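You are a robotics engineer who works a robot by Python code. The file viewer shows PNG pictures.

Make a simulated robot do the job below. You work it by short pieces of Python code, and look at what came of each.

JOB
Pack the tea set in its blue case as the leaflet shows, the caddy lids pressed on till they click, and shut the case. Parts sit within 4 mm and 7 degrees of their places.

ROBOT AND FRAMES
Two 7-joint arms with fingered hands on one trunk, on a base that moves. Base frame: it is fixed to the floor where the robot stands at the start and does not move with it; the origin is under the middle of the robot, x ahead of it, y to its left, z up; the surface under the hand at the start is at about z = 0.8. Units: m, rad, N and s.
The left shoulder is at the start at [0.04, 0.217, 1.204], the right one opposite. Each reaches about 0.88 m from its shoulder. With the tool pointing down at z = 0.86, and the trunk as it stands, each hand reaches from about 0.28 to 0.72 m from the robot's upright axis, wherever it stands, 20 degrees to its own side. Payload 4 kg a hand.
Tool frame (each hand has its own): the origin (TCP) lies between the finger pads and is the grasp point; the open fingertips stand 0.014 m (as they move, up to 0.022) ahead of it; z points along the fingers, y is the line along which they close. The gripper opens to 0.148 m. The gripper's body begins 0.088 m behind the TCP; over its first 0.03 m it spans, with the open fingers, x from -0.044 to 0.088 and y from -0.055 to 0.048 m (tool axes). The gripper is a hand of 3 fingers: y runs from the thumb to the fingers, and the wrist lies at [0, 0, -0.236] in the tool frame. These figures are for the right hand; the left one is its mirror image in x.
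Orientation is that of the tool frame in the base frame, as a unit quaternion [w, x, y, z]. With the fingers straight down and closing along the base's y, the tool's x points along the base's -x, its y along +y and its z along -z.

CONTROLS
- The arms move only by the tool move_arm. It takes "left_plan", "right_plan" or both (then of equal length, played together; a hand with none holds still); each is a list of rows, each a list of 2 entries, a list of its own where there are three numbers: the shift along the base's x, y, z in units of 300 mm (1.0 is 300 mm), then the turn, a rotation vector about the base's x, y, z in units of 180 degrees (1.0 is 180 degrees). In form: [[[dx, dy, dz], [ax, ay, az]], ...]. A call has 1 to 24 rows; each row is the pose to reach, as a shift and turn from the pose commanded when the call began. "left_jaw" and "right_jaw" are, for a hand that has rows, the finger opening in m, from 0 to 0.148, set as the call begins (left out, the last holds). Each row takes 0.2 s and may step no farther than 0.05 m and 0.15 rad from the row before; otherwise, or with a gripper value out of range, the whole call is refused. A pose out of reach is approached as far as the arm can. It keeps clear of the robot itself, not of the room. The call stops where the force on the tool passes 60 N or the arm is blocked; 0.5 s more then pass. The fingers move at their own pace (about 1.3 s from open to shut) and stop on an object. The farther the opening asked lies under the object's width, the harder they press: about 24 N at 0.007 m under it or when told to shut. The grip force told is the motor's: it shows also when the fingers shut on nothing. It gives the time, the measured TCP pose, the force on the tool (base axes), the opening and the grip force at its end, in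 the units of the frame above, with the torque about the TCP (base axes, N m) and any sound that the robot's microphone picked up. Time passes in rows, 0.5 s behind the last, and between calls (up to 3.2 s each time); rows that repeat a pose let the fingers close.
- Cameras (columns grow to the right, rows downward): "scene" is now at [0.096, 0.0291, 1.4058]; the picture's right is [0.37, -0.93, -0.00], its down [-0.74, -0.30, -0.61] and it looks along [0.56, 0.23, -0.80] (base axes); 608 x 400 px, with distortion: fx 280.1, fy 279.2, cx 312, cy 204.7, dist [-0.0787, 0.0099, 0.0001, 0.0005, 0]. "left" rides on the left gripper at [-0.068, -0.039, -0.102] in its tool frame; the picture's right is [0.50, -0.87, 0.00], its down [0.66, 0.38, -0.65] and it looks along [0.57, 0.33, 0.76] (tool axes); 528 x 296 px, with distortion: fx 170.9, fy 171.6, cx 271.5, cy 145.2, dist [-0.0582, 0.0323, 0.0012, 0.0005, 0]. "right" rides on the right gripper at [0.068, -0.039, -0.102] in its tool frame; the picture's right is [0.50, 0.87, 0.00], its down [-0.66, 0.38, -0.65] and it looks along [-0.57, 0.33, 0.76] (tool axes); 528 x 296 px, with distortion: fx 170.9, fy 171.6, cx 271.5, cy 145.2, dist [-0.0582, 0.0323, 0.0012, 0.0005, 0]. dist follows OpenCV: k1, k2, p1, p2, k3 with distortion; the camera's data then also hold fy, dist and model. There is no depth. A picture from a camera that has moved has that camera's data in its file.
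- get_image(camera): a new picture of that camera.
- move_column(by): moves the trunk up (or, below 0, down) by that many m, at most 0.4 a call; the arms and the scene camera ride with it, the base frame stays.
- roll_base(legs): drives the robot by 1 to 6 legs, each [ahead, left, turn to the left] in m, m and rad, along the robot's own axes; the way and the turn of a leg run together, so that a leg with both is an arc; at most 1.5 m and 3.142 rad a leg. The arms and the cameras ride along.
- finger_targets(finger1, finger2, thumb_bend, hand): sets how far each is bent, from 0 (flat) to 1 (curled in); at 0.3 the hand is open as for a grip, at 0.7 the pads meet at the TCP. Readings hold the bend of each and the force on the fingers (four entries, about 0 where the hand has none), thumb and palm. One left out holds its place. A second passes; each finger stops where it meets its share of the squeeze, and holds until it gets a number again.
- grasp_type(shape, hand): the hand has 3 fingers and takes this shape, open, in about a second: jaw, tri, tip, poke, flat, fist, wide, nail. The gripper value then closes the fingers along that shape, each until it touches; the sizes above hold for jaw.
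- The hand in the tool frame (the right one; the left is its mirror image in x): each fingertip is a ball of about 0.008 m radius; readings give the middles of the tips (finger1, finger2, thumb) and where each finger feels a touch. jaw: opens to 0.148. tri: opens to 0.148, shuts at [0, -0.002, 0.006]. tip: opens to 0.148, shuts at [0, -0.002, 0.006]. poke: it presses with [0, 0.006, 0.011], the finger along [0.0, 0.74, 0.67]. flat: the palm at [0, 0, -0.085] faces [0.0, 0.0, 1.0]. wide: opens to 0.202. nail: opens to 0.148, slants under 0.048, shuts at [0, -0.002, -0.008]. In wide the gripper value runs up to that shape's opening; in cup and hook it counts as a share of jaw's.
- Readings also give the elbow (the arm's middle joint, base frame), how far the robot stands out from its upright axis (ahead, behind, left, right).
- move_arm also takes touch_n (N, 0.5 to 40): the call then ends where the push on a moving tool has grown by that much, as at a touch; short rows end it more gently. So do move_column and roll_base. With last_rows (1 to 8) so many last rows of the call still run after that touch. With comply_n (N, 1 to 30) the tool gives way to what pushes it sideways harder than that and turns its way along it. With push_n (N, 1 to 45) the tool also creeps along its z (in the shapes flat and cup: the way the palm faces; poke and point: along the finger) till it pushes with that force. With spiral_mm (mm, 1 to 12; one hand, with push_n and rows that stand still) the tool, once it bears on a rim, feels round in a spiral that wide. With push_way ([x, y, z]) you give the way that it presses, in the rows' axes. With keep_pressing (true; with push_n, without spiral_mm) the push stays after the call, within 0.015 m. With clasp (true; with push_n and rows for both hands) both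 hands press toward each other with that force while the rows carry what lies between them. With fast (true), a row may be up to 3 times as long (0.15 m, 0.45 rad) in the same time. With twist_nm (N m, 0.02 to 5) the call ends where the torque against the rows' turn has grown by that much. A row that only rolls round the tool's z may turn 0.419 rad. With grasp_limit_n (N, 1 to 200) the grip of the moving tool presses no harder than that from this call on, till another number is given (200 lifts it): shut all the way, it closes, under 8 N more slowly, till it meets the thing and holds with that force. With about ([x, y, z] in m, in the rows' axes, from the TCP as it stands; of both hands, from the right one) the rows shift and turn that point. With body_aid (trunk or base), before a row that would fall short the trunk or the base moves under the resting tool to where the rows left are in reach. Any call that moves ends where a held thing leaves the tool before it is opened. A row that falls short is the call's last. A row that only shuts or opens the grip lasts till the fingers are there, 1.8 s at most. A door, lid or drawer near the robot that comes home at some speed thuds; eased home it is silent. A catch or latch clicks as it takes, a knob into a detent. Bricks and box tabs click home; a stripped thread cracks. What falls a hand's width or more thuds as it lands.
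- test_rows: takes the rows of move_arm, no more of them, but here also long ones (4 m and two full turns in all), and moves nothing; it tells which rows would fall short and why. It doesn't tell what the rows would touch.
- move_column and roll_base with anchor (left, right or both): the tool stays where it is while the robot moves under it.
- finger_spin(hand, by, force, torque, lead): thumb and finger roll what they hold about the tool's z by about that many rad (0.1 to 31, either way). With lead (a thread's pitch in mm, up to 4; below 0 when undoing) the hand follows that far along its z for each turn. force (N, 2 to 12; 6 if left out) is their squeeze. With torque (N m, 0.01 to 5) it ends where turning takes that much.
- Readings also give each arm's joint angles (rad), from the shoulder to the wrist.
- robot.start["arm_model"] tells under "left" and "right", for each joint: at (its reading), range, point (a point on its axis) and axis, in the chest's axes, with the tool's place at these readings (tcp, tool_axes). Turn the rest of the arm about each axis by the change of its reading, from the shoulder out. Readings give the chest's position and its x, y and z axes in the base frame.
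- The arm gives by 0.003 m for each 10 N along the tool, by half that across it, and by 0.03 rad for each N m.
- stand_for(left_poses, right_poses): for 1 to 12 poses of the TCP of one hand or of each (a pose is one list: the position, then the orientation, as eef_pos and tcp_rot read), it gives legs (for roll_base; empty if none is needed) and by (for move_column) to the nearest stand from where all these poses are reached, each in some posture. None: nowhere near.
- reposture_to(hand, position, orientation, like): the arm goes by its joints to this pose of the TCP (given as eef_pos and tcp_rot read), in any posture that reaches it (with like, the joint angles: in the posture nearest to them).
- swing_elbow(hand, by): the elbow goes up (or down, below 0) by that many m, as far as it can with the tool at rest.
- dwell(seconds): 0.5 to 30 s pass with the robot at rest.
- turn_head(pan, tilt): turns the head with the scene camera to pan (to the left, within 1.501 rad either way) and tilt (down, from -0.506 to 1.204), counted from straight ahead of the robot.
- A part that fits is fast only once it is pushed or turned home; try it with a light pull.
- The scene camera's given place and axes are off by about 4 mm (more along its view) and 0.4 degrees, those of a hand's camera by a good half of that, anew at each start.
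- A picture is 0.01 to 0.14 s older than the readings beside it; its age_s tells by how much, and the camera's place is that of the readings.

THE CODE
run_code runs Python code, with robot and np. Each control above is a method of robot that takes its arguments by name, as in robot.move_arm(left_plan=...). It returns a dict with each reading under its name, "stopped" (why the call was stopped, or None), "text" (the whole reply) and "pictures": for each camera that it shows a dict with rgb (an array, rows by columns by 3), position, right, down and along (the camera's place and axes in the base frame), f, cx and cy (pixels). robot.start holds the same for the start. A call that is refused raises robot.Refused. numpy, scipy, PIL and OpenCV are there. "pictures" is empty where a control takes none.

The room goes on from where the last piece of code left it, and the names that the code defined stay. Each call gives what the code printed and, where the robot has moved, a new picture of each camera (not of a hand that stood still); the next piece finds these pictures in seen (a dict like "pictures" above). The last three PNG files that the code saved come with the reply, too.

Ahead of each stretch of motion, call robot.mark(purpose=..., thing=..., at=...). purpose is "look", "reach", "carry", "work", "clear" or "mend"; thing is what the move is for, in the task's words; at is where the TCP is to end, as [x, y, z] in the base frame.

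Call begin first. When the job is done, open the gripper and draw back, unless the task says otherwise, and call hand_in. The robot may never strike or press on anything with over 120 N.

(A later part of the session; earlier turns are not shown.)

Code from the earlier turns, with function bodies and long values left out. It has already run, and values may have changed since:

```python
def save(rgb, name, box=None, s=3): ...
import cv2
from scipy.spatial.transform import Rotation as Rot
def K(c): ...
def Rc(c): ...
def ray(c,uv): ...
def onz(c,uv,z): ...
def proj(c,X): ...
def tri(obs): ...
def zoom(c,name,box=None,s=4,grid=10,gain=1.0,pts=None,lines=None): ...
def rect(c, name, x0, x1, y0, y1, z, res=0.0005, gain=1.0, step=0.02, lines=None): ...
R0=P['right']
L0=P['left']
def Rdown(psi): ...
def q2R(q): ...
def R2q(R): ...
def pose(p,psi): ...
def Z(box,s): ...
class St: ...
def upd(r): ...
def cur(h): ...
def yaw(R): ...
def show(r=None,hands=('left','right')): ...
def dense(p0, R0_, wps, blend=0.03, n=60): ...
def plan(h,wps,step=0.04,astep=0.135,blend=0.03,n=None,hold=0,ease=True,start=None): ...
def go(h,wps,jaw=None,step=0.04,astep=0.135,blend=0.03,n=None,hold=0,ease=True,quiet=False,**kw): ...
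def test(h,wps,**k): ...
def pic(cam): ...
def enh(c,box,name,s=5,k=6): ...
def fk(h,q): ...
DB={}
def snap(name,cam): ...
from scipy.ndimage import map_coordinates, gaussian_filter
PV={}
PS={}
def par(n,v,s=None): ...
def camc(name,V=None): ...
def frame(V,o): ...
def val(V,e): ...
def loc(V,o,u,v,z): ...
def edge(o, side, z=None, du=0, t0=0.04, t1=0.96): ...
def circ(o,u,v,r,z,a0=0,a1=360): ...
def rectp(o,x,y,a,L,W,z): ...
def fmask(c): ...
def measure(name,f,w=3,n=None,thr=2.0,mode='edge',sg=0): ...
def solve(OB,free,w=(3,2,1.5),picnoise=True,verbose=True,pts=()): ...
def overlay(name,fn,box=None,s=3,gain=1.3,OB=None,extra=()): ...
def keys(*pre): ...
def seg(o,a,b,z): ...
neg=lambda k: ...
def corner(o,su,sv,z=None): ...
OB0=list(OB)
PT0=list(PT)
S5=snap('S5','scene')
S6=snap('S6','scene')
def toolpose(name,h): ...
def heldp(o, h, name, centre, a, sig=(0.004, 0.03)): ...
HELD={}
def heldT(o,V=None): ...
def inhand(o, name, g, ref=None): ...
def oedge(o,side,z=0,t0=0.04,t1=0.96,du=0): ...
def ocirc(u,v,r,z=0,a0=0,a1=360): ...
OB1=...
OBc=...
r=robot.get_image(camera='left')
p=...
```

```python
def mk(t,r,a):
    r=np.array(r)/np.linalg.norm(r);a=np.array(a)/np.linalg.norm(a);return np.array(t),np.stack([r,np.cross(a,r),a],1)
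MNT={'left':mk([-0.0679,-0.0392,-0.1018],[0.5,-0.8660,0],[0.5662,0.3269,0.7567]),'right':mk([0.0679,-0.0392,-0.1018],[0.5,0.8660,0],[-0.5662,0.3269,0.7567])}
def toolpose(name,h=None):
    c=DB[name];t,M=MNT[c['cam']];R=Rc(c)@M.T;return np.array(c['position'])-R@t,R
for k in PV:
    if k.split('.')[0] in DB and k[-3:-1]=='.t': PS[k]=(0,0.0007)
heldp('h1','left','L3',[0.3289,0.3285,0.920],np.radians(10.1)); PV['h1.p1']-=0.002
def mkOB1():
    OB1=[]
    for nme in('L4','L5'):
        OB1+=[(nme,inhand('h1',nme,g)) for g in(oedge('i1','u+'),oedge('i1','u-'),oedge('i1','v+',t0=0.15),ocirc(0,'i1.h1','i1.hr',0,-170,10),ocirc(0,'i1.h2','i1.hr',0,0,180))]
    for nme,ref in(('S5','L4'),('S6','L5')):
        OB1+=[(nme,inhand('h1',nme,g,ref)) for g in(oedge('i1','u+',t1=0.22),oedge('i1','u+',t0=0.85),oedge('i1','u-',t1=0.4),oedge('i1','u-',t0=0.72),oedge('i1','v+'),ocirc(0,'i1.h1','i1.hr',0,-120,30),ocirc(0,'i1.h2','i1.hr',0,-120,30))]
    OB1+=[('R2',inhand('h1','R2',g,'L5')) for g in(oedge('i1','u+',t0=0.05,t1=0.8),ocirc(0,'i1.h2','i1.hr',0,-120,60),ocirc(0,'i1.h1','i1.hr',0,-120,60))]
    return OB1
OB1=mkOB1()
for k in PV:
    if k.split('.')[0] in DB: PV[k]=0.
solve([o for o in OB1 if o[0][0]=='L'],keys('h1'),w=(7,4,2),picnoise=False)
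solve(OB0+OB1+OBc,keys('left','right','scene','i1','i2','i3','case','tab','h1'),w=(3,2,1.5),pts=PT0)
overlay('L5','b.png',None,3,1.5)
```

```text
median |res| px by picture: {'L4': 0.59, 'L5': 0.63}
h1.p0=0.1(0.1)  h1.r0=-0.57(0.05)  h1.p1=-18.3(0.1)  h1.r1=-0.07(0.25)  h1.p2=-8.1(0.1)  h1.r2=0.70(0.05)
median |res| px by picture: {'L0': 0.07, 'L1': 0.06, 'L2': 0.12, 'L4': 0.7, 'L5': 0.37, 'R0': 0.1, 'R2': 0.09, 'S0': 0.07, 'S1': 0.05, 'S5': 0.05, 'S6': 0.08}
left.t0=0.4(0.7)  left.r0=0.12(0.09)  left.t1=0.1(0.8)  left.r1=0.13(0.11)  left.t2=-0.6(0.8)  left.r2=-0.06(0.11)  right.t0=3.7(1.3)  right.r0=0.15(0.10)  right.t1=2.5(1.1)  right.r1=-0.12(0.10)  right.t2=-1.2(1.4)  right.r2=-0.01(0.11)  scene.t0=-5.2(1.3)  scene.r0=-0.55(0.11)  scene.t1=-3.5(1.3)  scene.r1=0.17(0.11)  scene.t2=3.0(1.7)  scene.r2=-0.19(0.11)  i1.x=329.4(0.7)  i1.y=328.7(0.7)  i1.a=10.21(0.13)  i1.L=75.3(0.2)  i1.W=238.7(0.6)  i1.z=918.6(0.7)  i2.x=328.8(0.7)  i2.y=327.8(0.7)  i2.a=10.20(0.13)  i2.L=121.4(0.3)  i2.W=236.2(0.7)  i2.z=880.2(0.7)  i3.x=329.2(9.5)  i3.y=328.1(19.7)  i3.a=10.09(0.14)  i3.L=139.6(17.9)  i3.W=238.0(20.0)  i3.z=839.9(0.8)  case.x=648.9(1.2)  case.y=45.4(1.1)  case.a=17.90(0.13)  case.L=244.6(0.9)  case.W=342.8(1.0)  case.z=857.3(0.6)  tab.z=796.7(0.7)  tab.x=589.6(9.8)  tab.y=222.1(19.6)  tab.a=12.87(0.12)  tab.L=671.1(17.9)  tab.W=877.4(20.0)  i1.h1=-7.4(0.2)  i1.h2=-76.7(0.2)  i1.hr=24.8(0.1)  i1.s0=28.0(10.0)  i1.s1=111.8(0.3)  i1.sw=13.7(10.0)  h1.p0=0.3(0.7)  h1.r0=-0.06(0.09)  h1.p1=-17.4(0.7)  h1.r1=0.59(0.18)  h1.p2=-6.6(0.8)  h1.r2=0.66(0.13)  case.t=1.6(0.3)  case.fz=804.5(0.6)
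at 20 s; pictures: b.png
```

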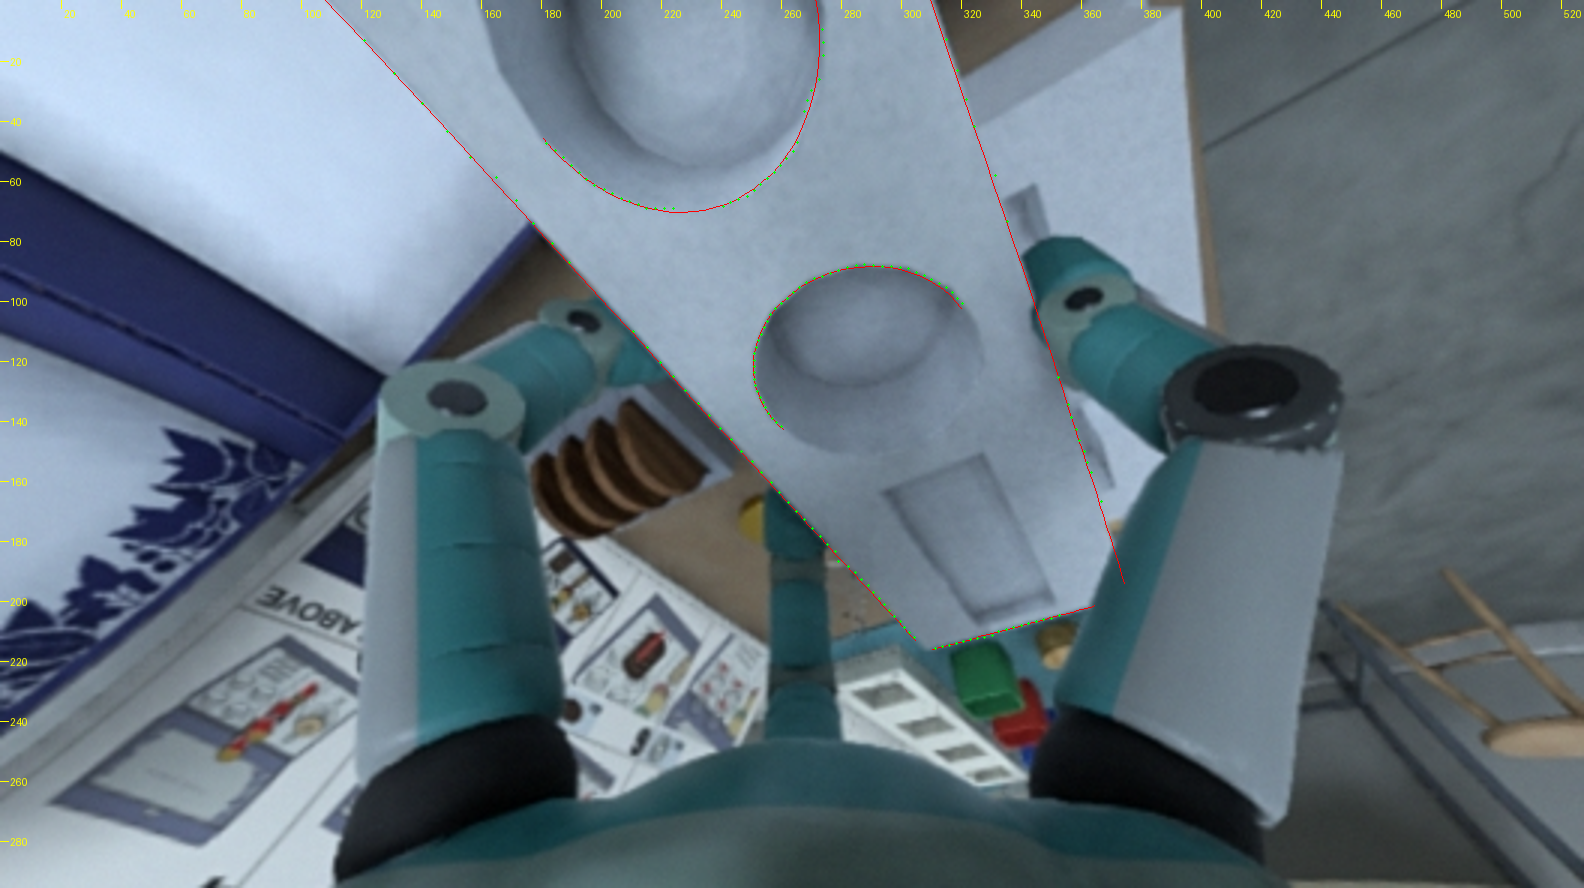

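```python
GAM=2.2
import inspect
_measure=measure
def measure(name,f,w=3,n=None,thr=2.0,mode='edge',sg=0):
    D=DB[name]
    if D.get('_gam')!=GAM:
        im=np.asarray(D['rgb']).astype(float)
        D['_g']=gaussian_filter((im/110.)**GAM*110/GAM,(0.5,0.5,0)); D['_gam']=GAM
    return _measure(name,f,w,n,thr*0.6,mode,sg)
OBs=[o for o in OB0+OB1+OBc if o[0] not in('L4','S5')]
solve(OBs,keys('left','right','scene','i1','i2','i3','case','tab','h1'),w=(2,1.5),pts=PT0)
def casexy(u,v): return loc(PV,'case',u,v,0)[0][:2]
def tool_for(o,centre,a,tilt=None):
    t,Ro=heldT(o);Rw=Rot.from_euler('z',a).as_matrix()
    if tilt is not None: Rw=tilt.as_matrix()@Rw
    R=Rw@Ro.T;return np.array(centre)-R@t,Rot.from_matrix(R)
pt,Rt=tool_for('h1',[*casexy(0,-0.013),0.912],PV['case.a']+np.pi/2)
print(pt,yaw(Rt),Rt.as_matrix()[:,2])
wps=[(pt+[-0.02,0.0,0.045],Rt),(pt,Rt)]
r=test('left',wps+[(pt-[0,0,0.07],None)])
if 'every row' in r['text']:
    go('left',wps,step=0.035,blend=0.025,hold=1)
    L6=snap('L6','left'); DB['L6']['open']=False; S7=snap('S7','scene'); R3=snap('R3','right')
    zoom(L6,'a.png',None,3,20,1.3); zoom(S7,'b.png',(250,110,430,260),7,10,1.4); zoom(R3,'c.png',(240,60,400,200),8,10,1.4)
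```

```text
median |res| px by picture: {'L0': 0.07, 'L1': 0.06, 'L2': 0.11, 'L5': 0.13, 'R0': 0.09, 'R2': 0.11, 'S0': 0.07, 'S1': 0.06, 'S6': 0.09}
left.t0=0.2(0.7)  left.r0=0.06(0.09)  left.t1=-0.2(0.8)  left.r1=0.19(0.12)  left.t2=-0.4(0.9)  left.r2=-0.02(0.11)  right.t0=3.8(1.3)  right.r0=0.05(0.09)  right.t1=1.6(1.1)  right.r1=-0.09(0.10)  right.t2=-1.1(1.4)  right.r2=0.04(0.11)  scene.t0=-5.0(1.3)  scene.r0=-0.61(0.11)  scene.t1=-4.4(1.3)  scene.r1=0.15(0.11)  scene.t2=3.3(1.7)  scene.r2=-0.21(0.11)  i1.x=329.2(0.7)  i1.y=328.7(0.7)  i1.a=10.24(0.13)  i1.L=74.6(0.2)  i1.W=237.7(0.6)  i1.z=918.8(0.7)  i2.x=328.7(0.7)  i2.y=327.8(0.7)  i2.a=10.23(0.13)  i2.L=120.8(0.3)  i2.W=235.6(0.7)  i2.z=880.2(0.7)  i3.x=329.4(9.5)  i3.y=328.3(19.7)  i3.a=10.10(0.14)  i3.L=139.6(17.9)  i3.W=238.0(20.0)  i3.z=839.5(0.8)  case.x=648.1(1.2)  case.y=45.3(1.1)  case.a=17.90(0.13)  case.L=244.1(0.9)  case.W=342.3(1.0)  case.z=858.8(0.6)  tab.z=796.9(0.7)  tab.x=590.0(9.8)  tab.y=221.2(19.6)  tab.a=12.90(0.12)  tab.L=671.0(17.9)  tab.W=877.4(20.0)  i1.h1=-7.4(0.2)  i1.h2=-76.7(0.2)  i1.hr=25.0(0.1)  i1.s0=28.0(10.0)  i1.s1=111.8(0.3)  i1.sw=13.8(10.0)  h1.p0=0.0(0.7)  h1.r0=-0.09(0.09)  h1.p1=-17.9(0.7)  h1.r1=0.39(0.20)  h1.p2=-6.8(0.8)  h1.r2=0.66(0.13)  case.t=2.1(0.3)  case.fz=804.8(0.6)
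[0.6468 0.05   0.9052] 107.32901309018969 [-0.0014  0.0041 -1.    ]
17 rows: every row is in reach
left fingertips at the last pose, as now bent (base frame): [[0.671, 0.082, 0.83], [0.61, 0.063, 0.83], [0.666, -0.008, 0.83]]
t 24.6 stopped: None base [0.0747, -0.0877, -0.002] chest [0.083, -0.0943, 1.203]
  left [0.6486, 0.0507, 0.9063] yaw 107.2 z [-0.007  0.003 -1.   ] F [0.3, 0.3, -0.2] M [-0.01, 0.01, -0.02] gap 0.0813 gf 14.8 bend [0.53, 0.53, 0.44] ff [9.9, 10.3, 0.1, 0.1, 20.2, 0.0]
    tips [[-0.0321, 0.0235, 0.0049], [0.0314, 0.0234, 0.0049], [-0.0002, -0.0617, 0.0051]] q [1.597, 0.436, -1.817, 1.389, -1.984, 1.609, -0.808]
   ['left_touch: [[-0.0311, 0.0195, 0.005], [0.032, 0.0183, 0.0042], [0.0, -0.0568, 0.0035]]', "left joints allow a turn about the tool's z of: [2.094, -4.189]"]
at 25 s; pictures: scene, left, a.png, b.png, c.png
```

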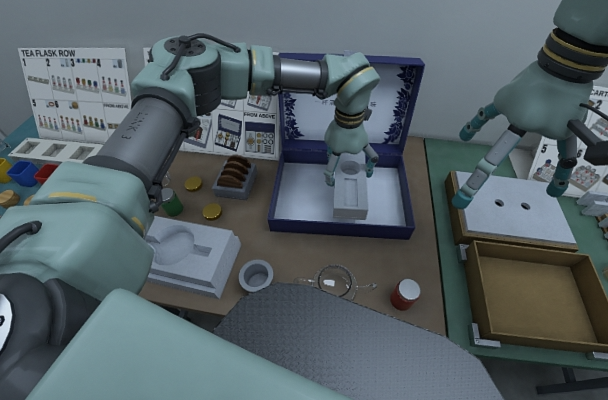

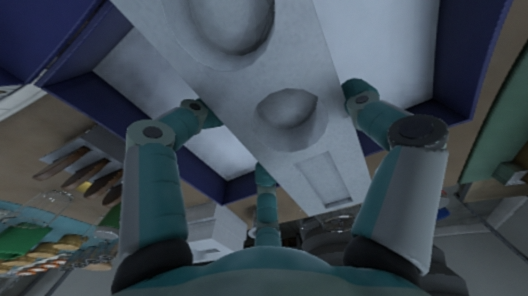

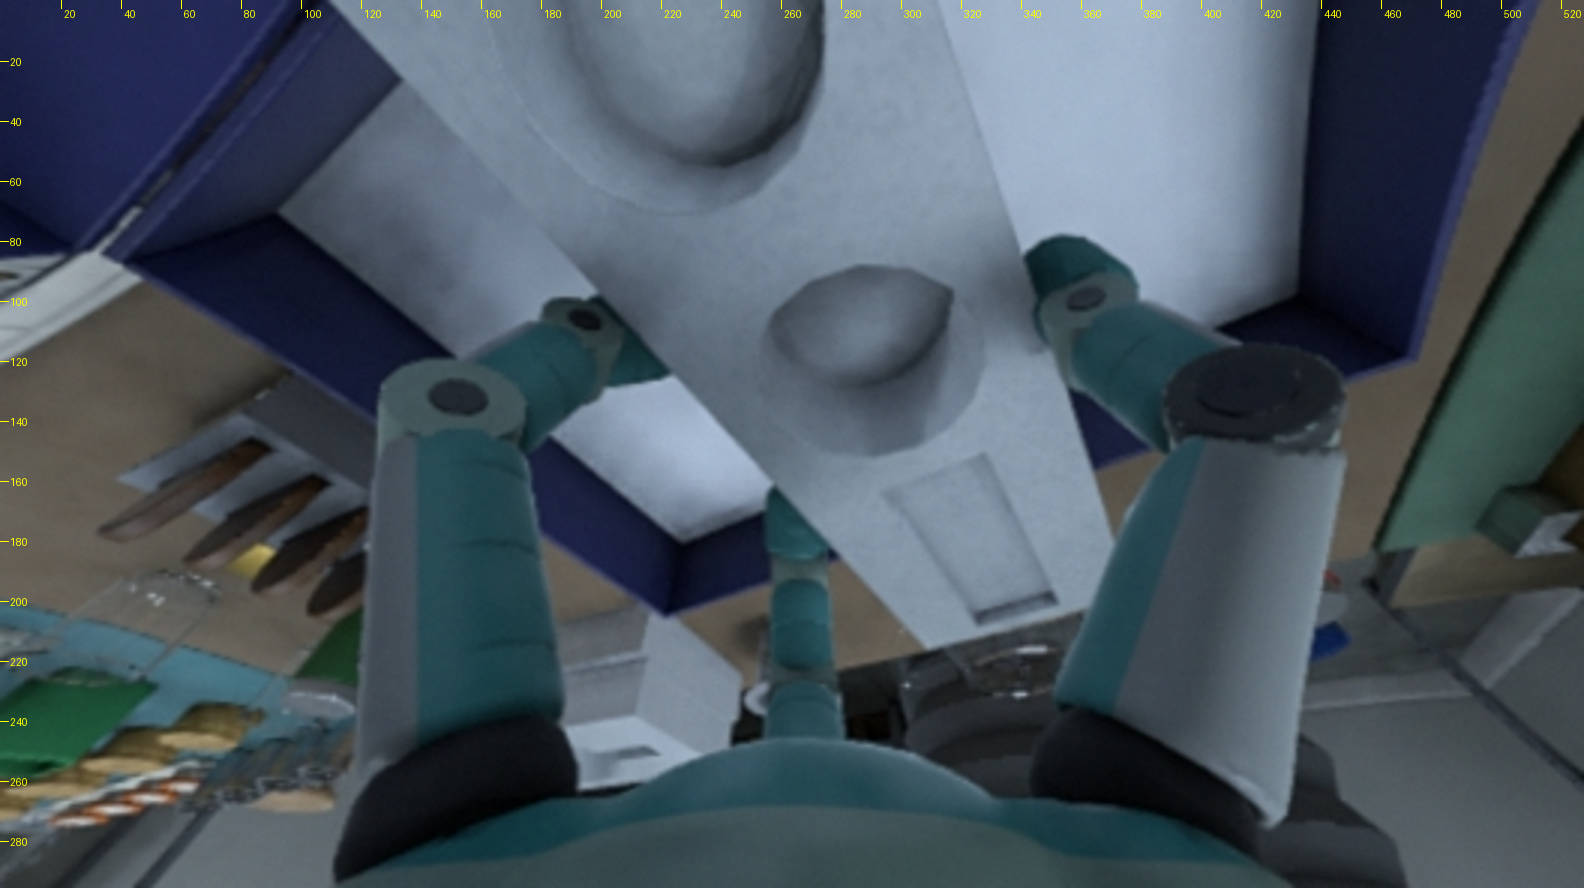

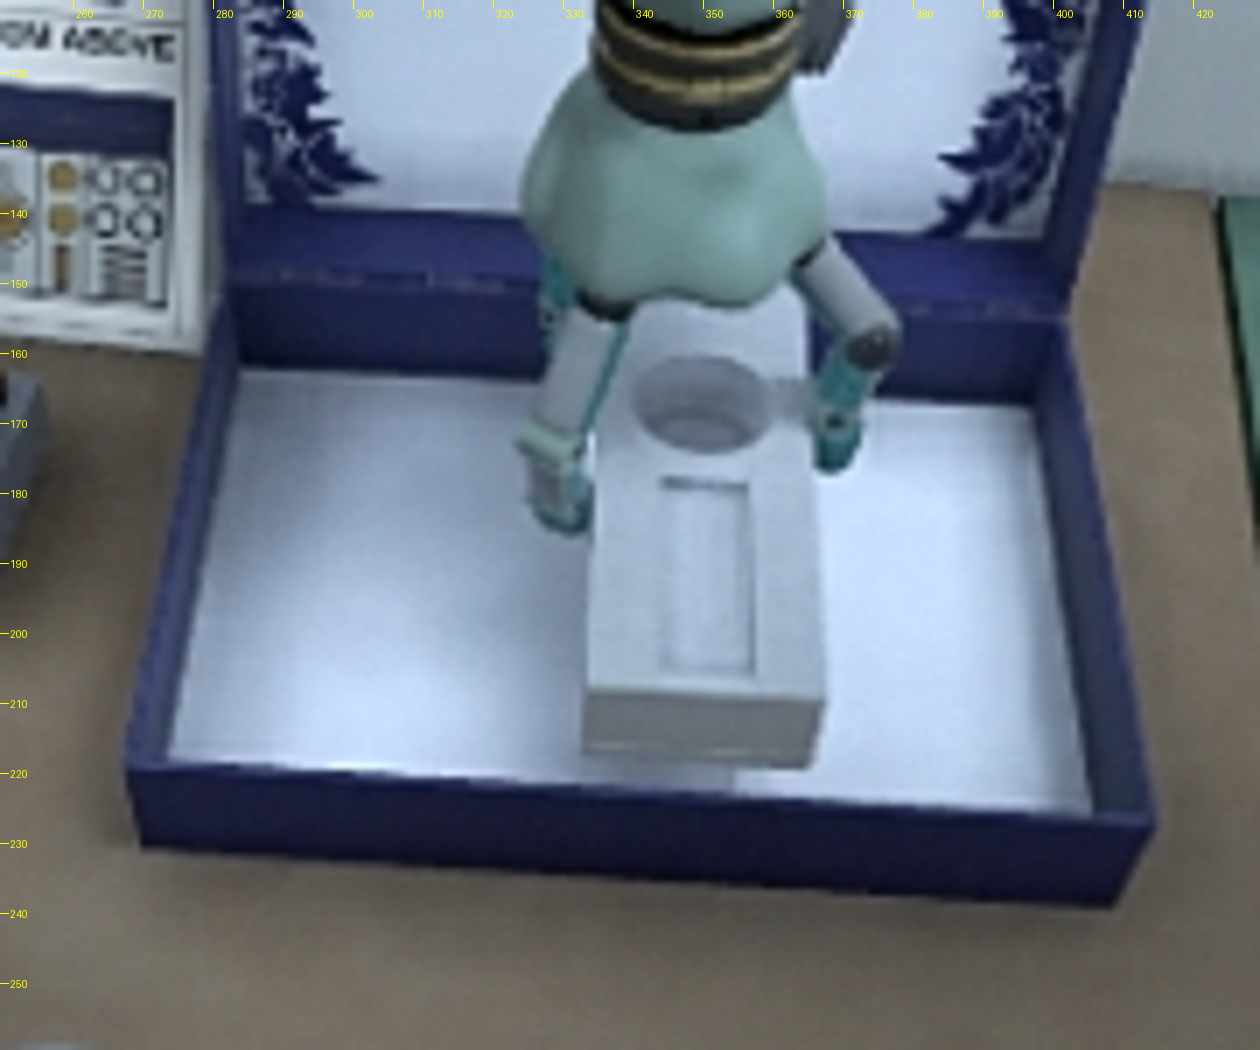

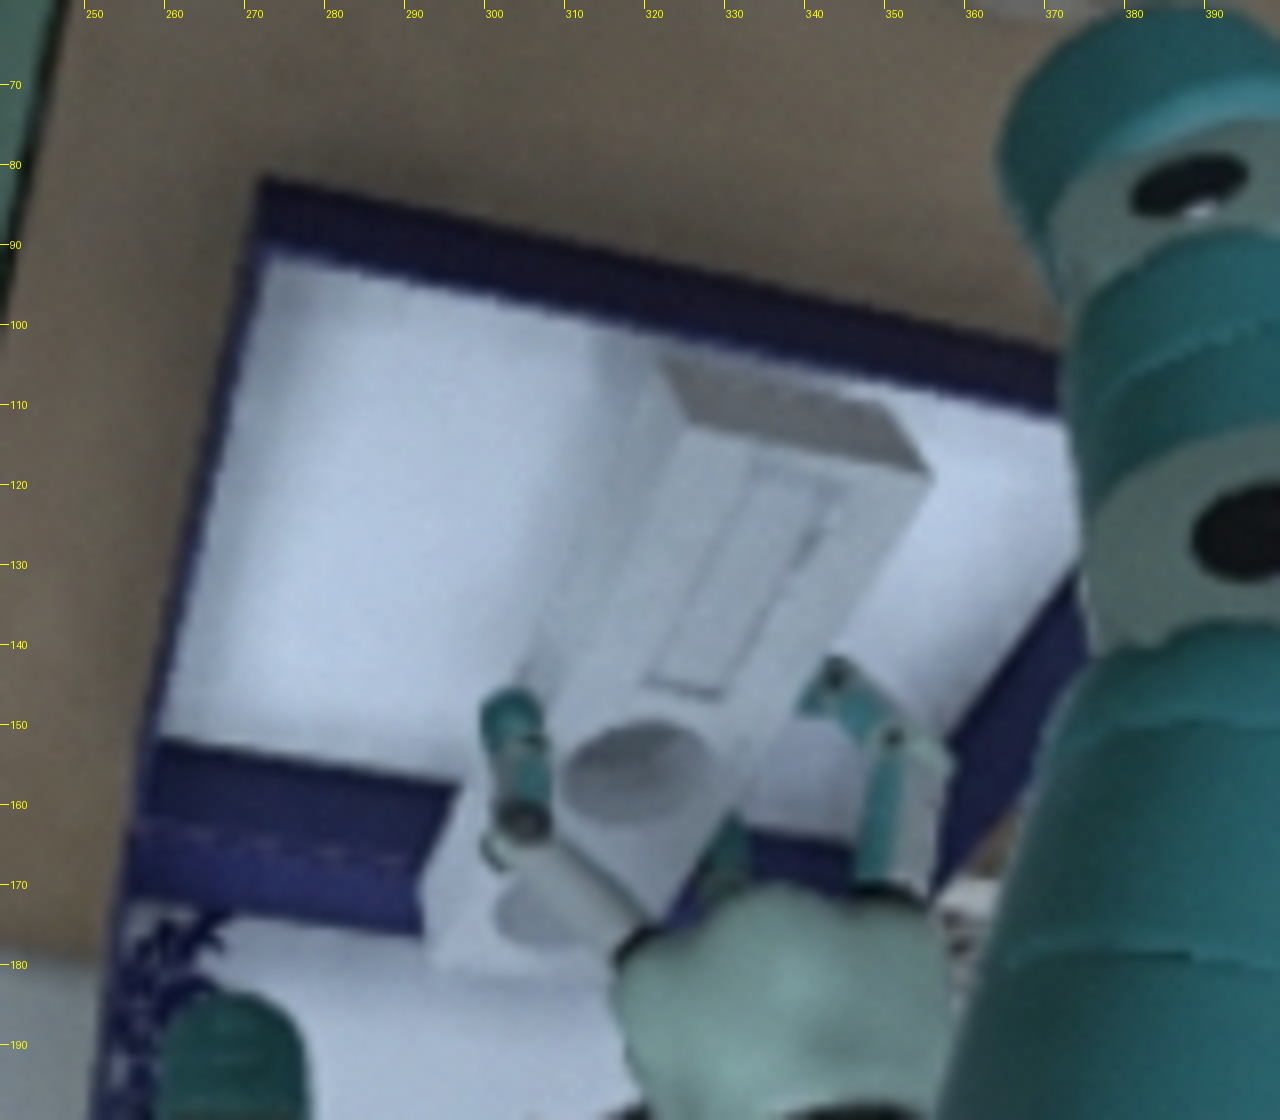

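```python
DB['L6']['masks']=DB['L5']['masks']
HELD['h1b']=HELD['h1']
for i in range(3): par(f'h1b.p{i}',PV[f'h1.p{i}'],0.002); par(f'h1b.r{i}',PV[f'h1.r{i}'],0.015)
OB2=[('L6',inhand('h1b','L6',g)) for g in(oedge('i1','u+'),oedge('i1','u-',t1=0.6),oedge('i1','v+',t0=0.15),ocirc(0,'i1.h1','i1.hr',0,-170,-70),ocirc(0,'i1.h1','i1.hr',0,40,150),ocirc(0,'i1.h2','i1.hr',0,110,200))]
OB2+=[('S7',inhand('h1b','S7',g,'L6')) for g in(oedge('i1','v+'),oedge('i1','u-',t0=0.62),oedge('i1','u+',t0=0.75),ocirc(0,'i1.h1','i1.hr',0,0,360))]
OB2+=[('R3',inhand('h1b','R3',g,'L6')) for g in(oedge('i1','v+'),oedge('i1','u+',t0=0.7),ocirc(0,'i1.h1','i1.hr',0,0,360))]
F=dict(z='case.fz',du='case.t')
OBc2=[('L6',edge('case','u+',t0=0.72,**F)),('L6',edge('case','v+',t0=0.72,**F)),('L6',edge('case','v+',t1=0.35,**F)),('L6',edge('case','v-',t1=0.6,**F)),('L6',edge('case','u-',t0=0.8,**F)),('L6',edge('case','u-',t1=0.12,t0=0.02,**F)),
      ('L6',edge('case','v+',t0=0.68)),('L6',edge('case','v+',t1=0.25)),('L6',edge('case','v-',t1=0.5)),('L6',edge('case','u-',t0=0.8)),('L6',edge('case','u-',t1=0.08,t0=0.02)),('L6',edge('case','u-',t0=0.29,t1=0.35))]
OBc2+=[('S7',edge('case','u+',t0=0.62,**F)),('S7',edge('case','u+',t1=0.2,**F)),('S7',edge('case','v-',t0=0.35,**F)),('S7',edge('case','v+',t0=0.35,**F)),('S7',edge('case','u-',du='case.t',t0=0.1,t1=0.9)),('S7',edge('case','u-',z=0.8)),('S7',edge('case','v-')),('S7',edge('case','v+'))]
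OBc2+=[('R3',edge('case','u+',t1=0.35,**F)),('R3',edge('case','v+',t0=0.45,t1=0.8,**F)),('R3',edge('case','u-',du='case.t',t0=0.1,t1=0.75)),('R3',edge('case','u-',z=0.8,t1=0.75)),('R3',edge('case','v-',du='case.t',t0=0.1,t1=0.85))]
solve(OBs+OB2+OBc2,keys('left','right','scene','i1','i2','i3','case','tab','h1','h1b'),w=(4,2.5,1.5),pts=PT0)
overlay('L6','a.png',None,3,1.5); overlay('S7','b.png',(250,110,430,260),7,1.4); overlay('R3','c.png',(240,60,400,200),8,1.4)
def incase(X):
    c,e1,e2=frame(PV,'case');X=np.atleast_2d(X);return np.c_[(X[:,:2]-c)@e1,(X[:,:2]-c)@e2,X[:,2]]
def corners(o,dims,name,z=-0.04):
    g=lambda V,t:np.array([[su*V[dims+'.L']/2,sv*V[dims+'.W']/2,z] for su in(1,-1) for sv in(1,-1)])
    return inhand(o,name,g)(PV,None)
print(incase(corners('h1b','i1','L6'))*1000,'inner half',(PV['case.L']/2-PV['case.t'])*1000,(PV['case.W']/2-PV['case.t'])*1000)
print('tool',toolpose('L6')[0],[PV[f'L6.t{i}'] for i in range(3)])
```

```text
median |res| px by picture: {'L0': 0.08, 'L1': 0.06, 'L2': 0.08, 'L5': 0.13, 'L6': 0.16, 'R0': 0.08, 'R2': 0.08, 'R3': 0.1, 'S0': 0.06, 'S1': 0.05, 'S6': 0.07, 'S7': 0.09}
left.t0=1.0(0.6)  left.r0=-0.08(0.06)  left.t1=0.3(0.5)  left.r1=0.11(0.09)  left.t2=-0.8(0.7)  left.r2=-0.08(0.08)  right.t0=4.4(1.0)  right.r0=-0.01(0.07)  right.t1=1.5(0.8)  right.r1=-0.01(0.08)  right.t2=-0.1(1.2)  right.r2=0.02(0.09)  scene.t0=-3.8(1.1)  scene.r0=-0.47(0.07)  scene.t1=-3.2(0.9)  scene.r1=-0.06(0.08)  scene.t2=3.6(1.4)  scene.r2=-0.14(0.09)  i1.x=328.9(0.6)  i1.y=329.3(0.6)  i1.a=10.21(0.11)  i1.L=74.7(0.2)  i1.W=237.8(0.5)  i1.z=919.9(0.5)  i2.x=328.5(0.6)  i2.y=328.6(0.6)  i2.a=10.22(0.12)  i2.L=120.7(0.3)  i2.W=235.7(0.6)  i2.z=881.3(0.6)  i3.x=329.5(9.5)  i3.y=327.9(19.7)  i3.a=10.11(0.12)  i3.L=139.5(17.9)  i3.W=238.0(20.0)  i3.z=840.4(0.7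)  case.x=649.8(0.6)  case.y=48.8(0.6)  case.a=17.80(0.10)  case.L=248.0(0.5)  case.W=348.9(0.7)  case.z=853.0(0.4)  tab.z=797.7(0.6)  tab.x=590.3(9.8)  tab.y=220.9(19.6)  tab.a=12.90(0.10)  tab.L=670.9(17.9)  tab.W=877.0(20.0)  i1.h1=-7.4(0.1)  i1.h2=-76.8(0.2)  i1.hr=25.0(0.1)  i1.s0=28.0(10.0)  i1.s1=118.9(0.3)  i1.sw=14.0(10.0)  h1.p0=0.8(0.5)  h1.r0=-0.03(0.07)  h1.p1=-18.2(0.5)  h1.r1=0.37(0.19)  h1.p2=-7.5(0.5)  h1.r2=0.66(0.11)  case.t=5.3(0.2)  case.fz=804.3(0.3)  h1b.p0=0.8(0.5)  h1b.r0=-0.15(0.08)  h1b.p1=-18.7(0.5)  h1b.r1=1.01(0.21)  h1b.p2=-8.0(0.5)  h1b.r2=0.65(0.12)
[[-120.9808   19.9316  871.9231]
 [ 116.8198   18.9795  871.0858]
 [-121.277   -54.7373  872.7646]
 [ 116.5236  -55.6894  871.9272]] inner half 118.68106883235093 169.1200484768295
tool [0.6486 0.05   0.9039] [-0.00011998328334922801, -0.00024759421848907835, -9.689597572679766e-06]
at 25 s; pictures: a.png, b.png, c.png
```

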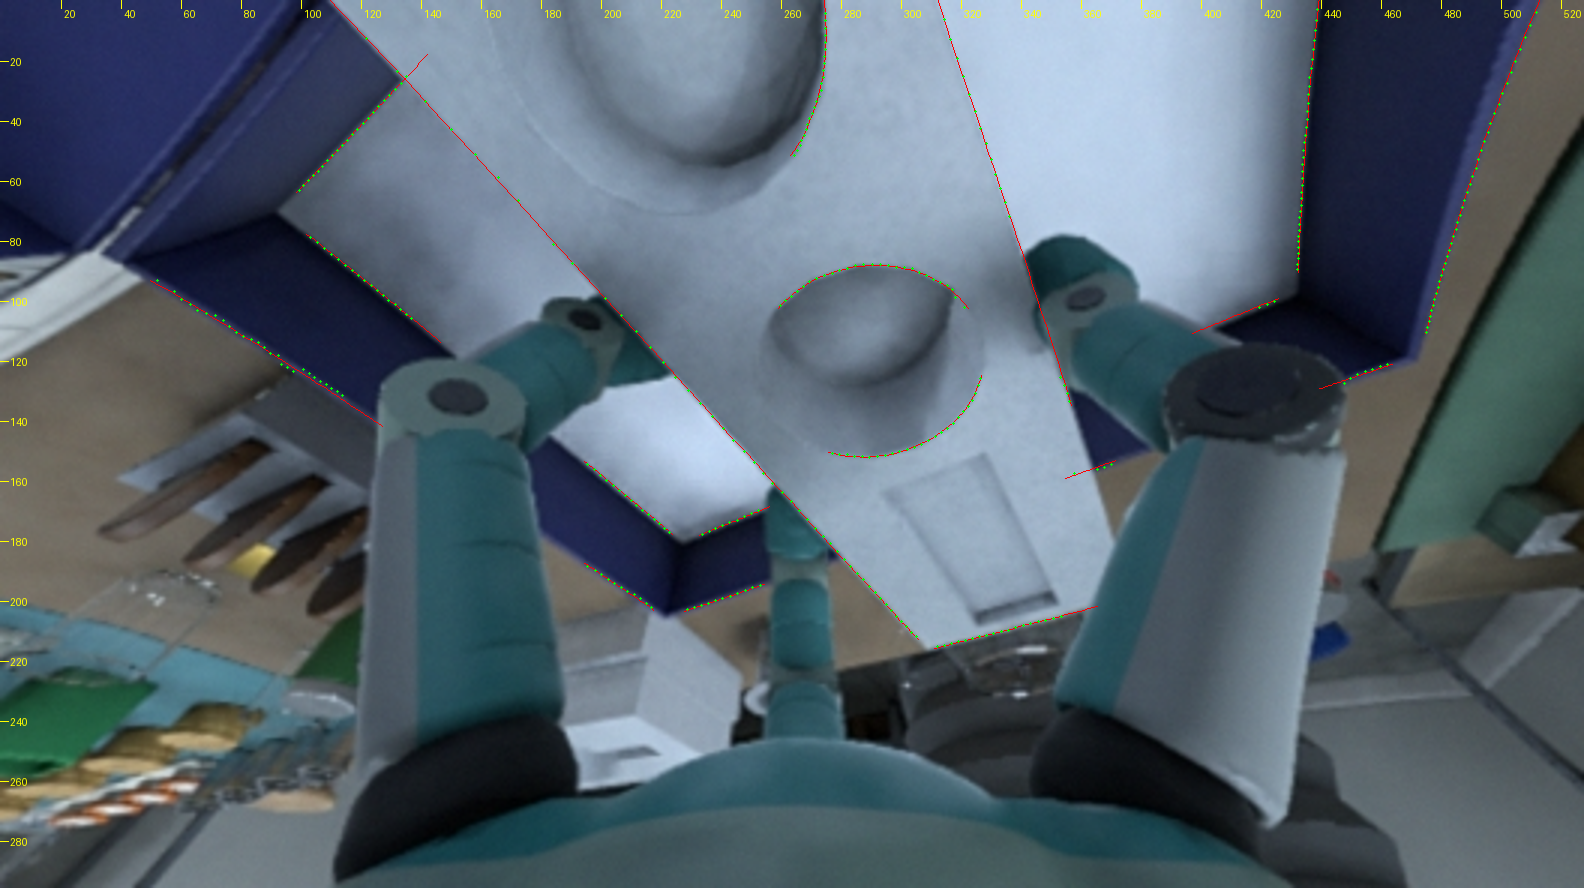

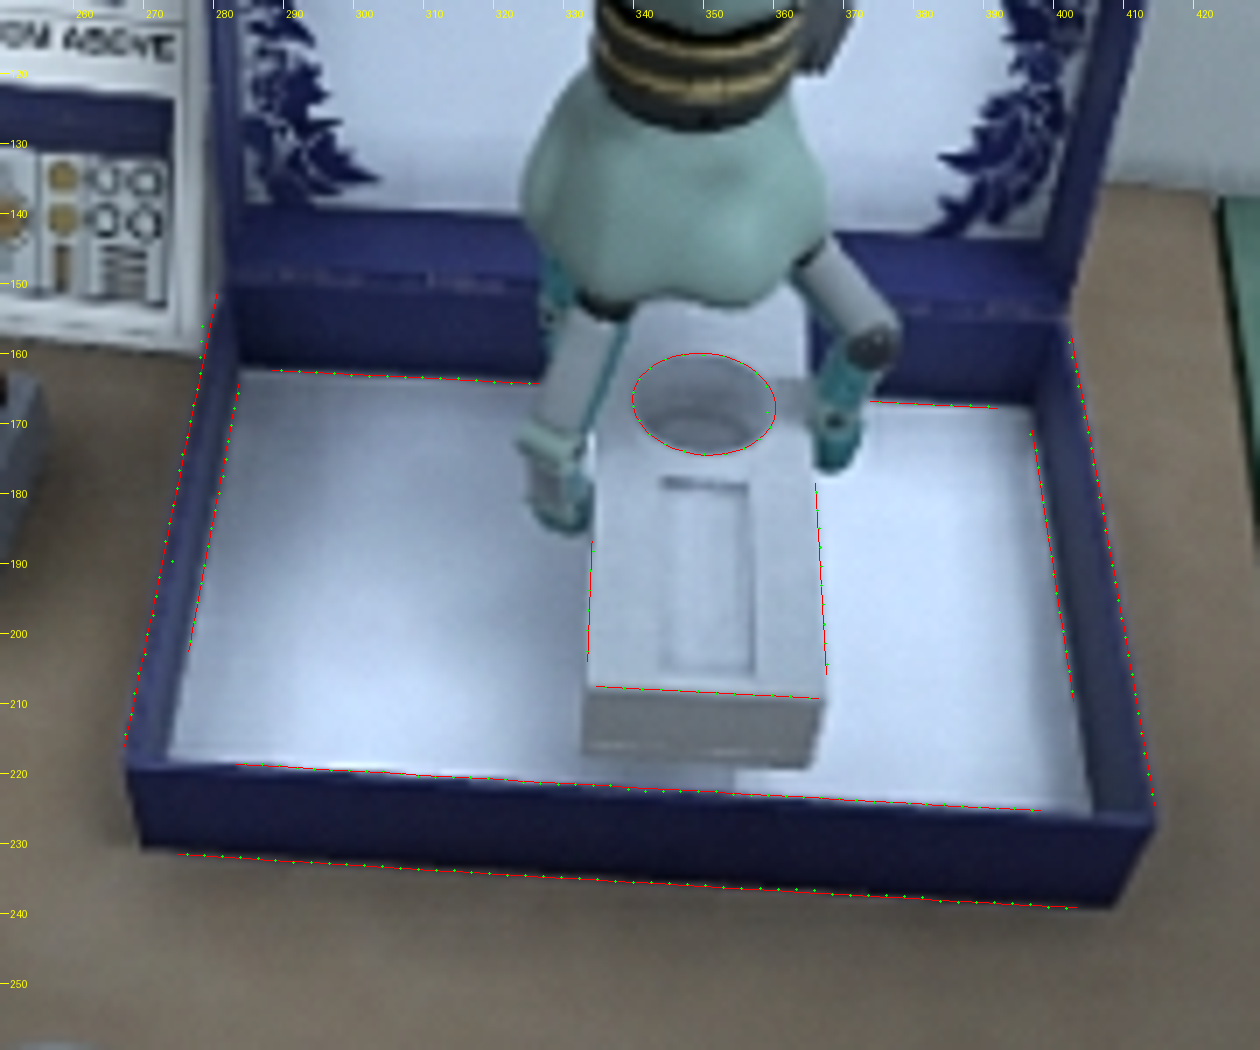

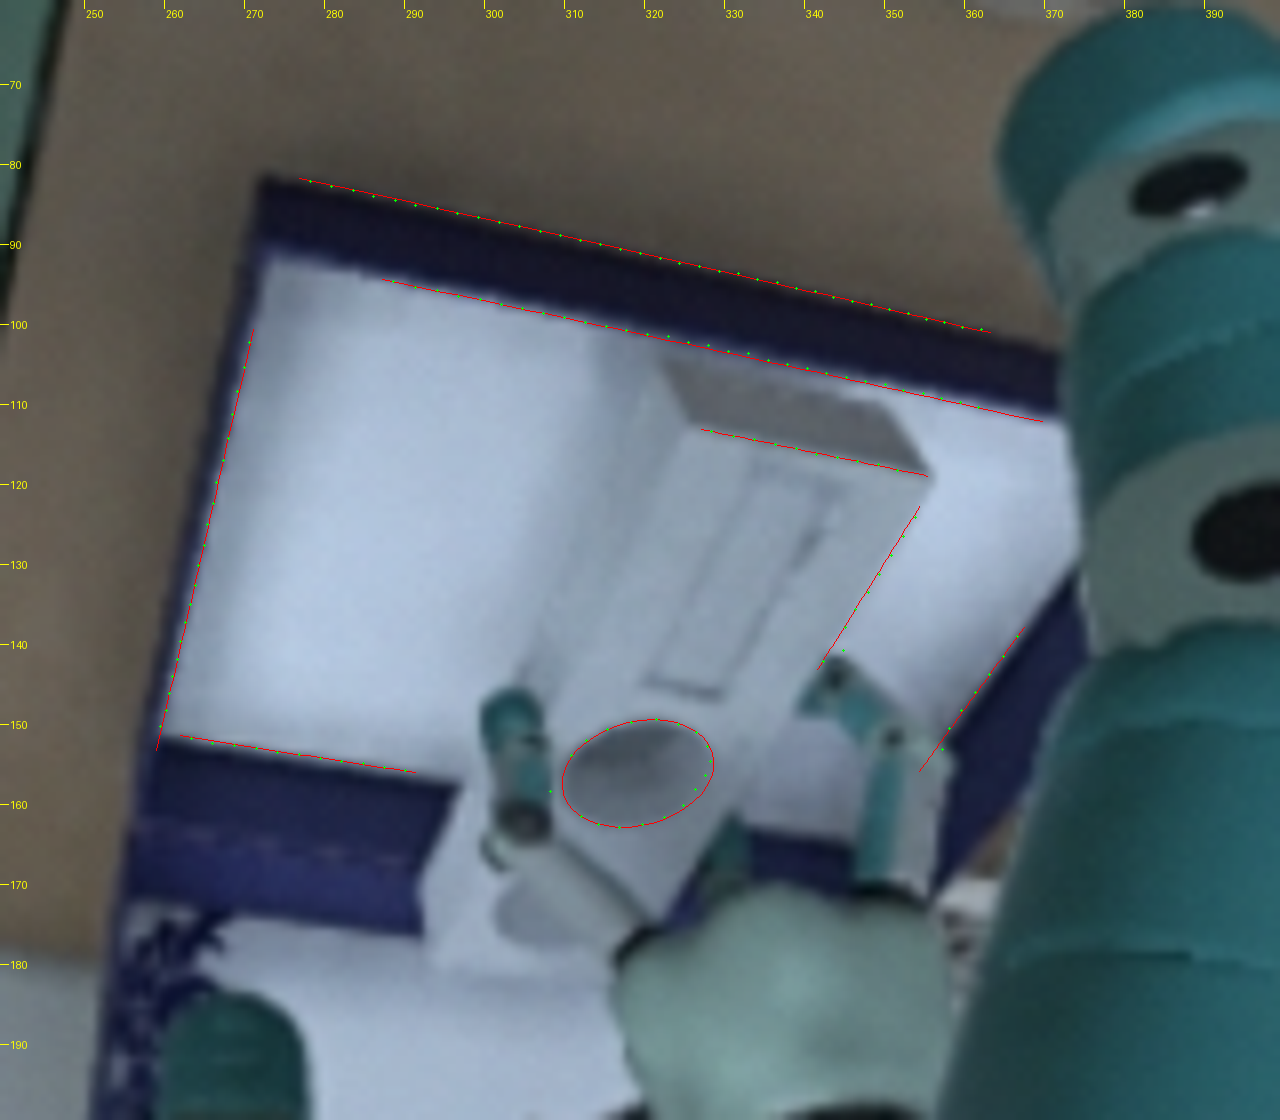

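```python
OBr=[('L6',edge('case','v-',t1=0.5,du='case.t'),dict(thr=0.3)),('L6',edge('case','v+',t0=0.68,du='case.t'),dict(thr=0.3))]
for GAM in (1.0,2.2,1.5):
    solve(OBs+OB2+OBc2,keys('left','right','scene','i1','i2','case','tab','h1','h1b'),w=(1.5,),pts=PT0,verbose=False)
    X=incase(corners('h1b','i1','L6'))*1000
    print(GAM,'centre',X.mean(0),'inner',(PV['case.L']-2*PV['case.t'])*1000,(PV['case.W']-2*PV['case.t'])*1000,'t',PV['case.t']*1000,'i1',PV['i1.L']*1000,PV['i1.W']*1000,'hr',PV['i1.hr']*1000,'z',PV['case.z'],PV['case.fz'])
overlay('L6','a.png',(400,0,528,140),8,2.5,OB=[],extra=[edge('case','v-',du='case.t'),edge('case','v-')])
overlay('L6','b.png',(0,0,140,140),8,2.5,OB=[],extra=[edge('case','u+',du='case.t'),edge('case','u+'),edge('case','v+',du='case.t')])
```

```text
1.0 centre [ -2.085  -17.6003 871.0316] inner 237.79508194209015 339.1135699635337 t 4.947827497456137 i1 74.87668938420464 238.2910552444945 hr 24.897255141128667 z 0.8515656446485524 0.8041117572255557
2.2 centre [ -2.165  -17.7205 871.9016] inner 237.2739786205444 338.28654427497463 t 5.4186701211074 i1 74.70134534745908 237.87220037836858 hr 25.018961046137388 z 0.8528528560964459 0.8044404438480078
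1.5 centre [ -2.1977 -17.7986 871.4515] inner 237.6262731472266 338.65297618521174 t 5.2049761274200135 i1 74.79117847562674 238.1138350311626 hr 24.94905054073448 z 0.852145818063483 0.804077170622055
at 25 s; pictures: a.png, b.png
```

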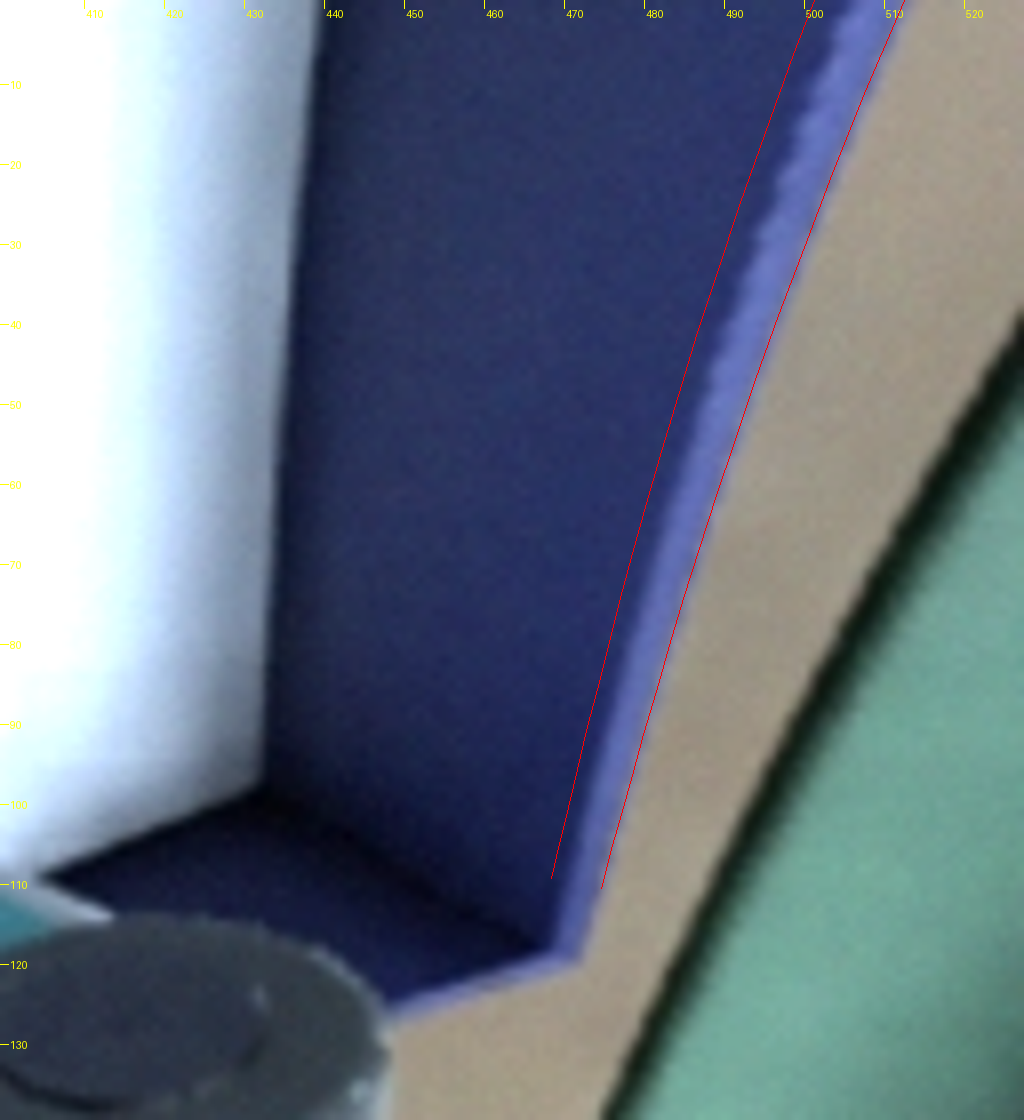

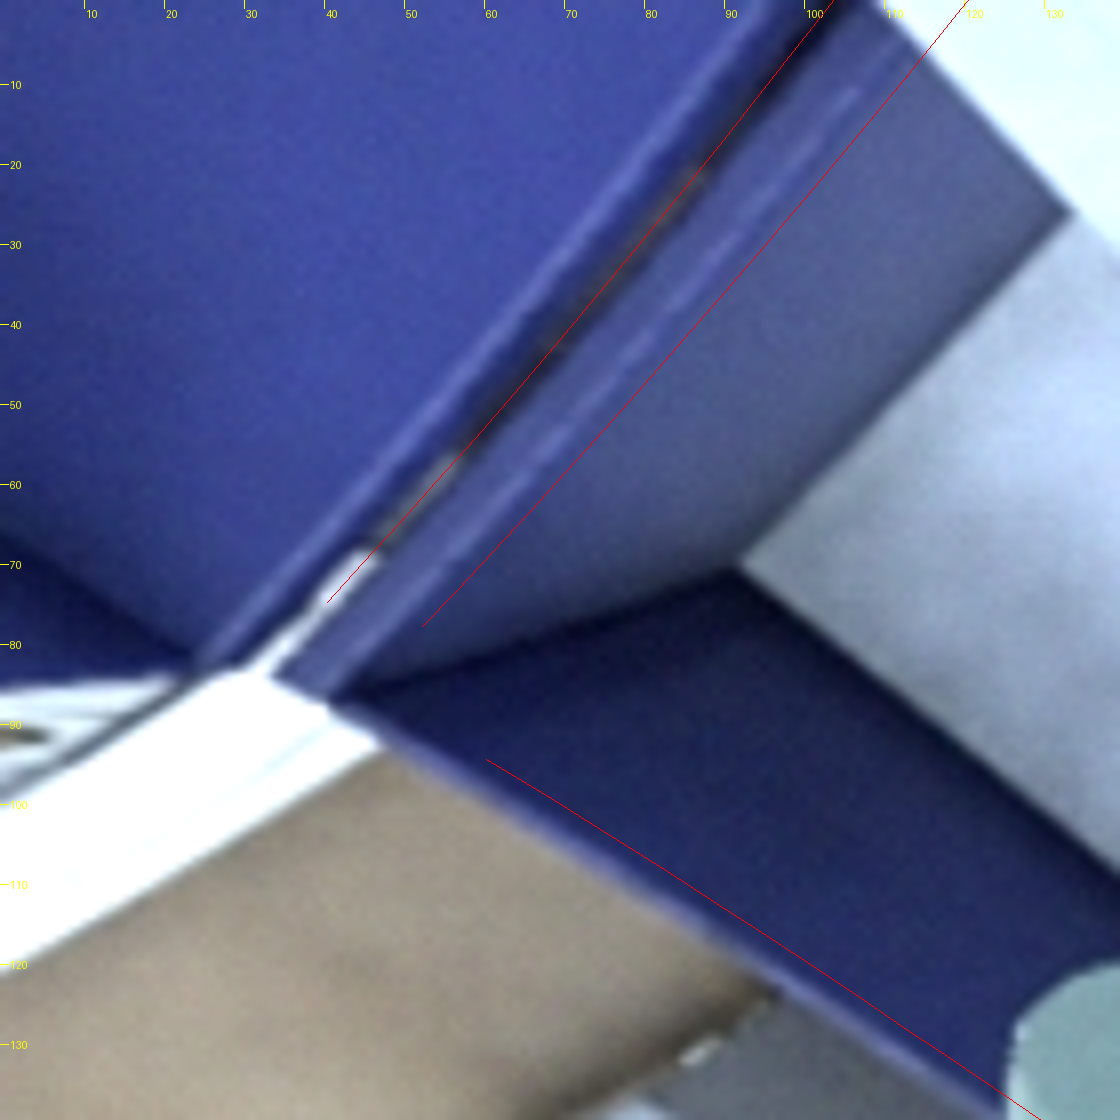

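```python
c,e1,e2=frame(PV,'case'); E1=np.r_[e1,0];E2=np.r_[e2,0]
p,R=cur('left')
d=0.0022*E1+0.002*E2
Rn=Rot.from_euler('z',0.2,degrees=True)*R
r=go('left',[(p+d-[0,0,0.008],Rn),(p+d-[0,0,0.074],None)],step=0.006,blend=0.002,touch_n=3,ease=False)
L7=snap('L7','left'); DB['L7']['open']=False
print(toolpose('L7')[0])
```

```text
t 28.2 stopped: stopped in row 13 (left hand): the force on the tool changed by as much as was asked; the commanded pose now lies on the row's line, as far along as the tool got base [0.0747, -0.0877, -0.002] chest [0.0832, -0.0944, 1.203]
  left [0.6501, 0.0518, 0.8379] yaw 107.6 z [-0.007  0.003 -1.   ] F [-1.0, 0.6, 0.5] M [0.04, -0.02, 0.02] gap 0.0813 gf 15.2 bend [0.53, 0.53, 0.44] ff [10.2, 10.2, 0.0, 0.0, 20.4, 0.0]
    tips [[-0.0321, 0.0235, 0.0049], [0.0314, 0.0234, 0.0049], [-0.0002, -0.0617, 0.0051]] q [1.475, 0.415, -1.829, 1.316, -2.021, 1.503, -0.784]
   ['left_touch: [[-0.0321, 0.0177, 0.0049], [0.0322, 0.019, 0.0055], [0.0003, -0.057, 0.0033]]', "left joints allow a turn about the tool's z of: [2.269, -4.189]", "stopped in row 13 (left hand): the force on the tool changed by as much as was asked; the commanded pose now lies on the row's line, as far along as the tool got"]
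[0.6494 0.0526 0.8366]
at 28 s; pictures: scene, left
```

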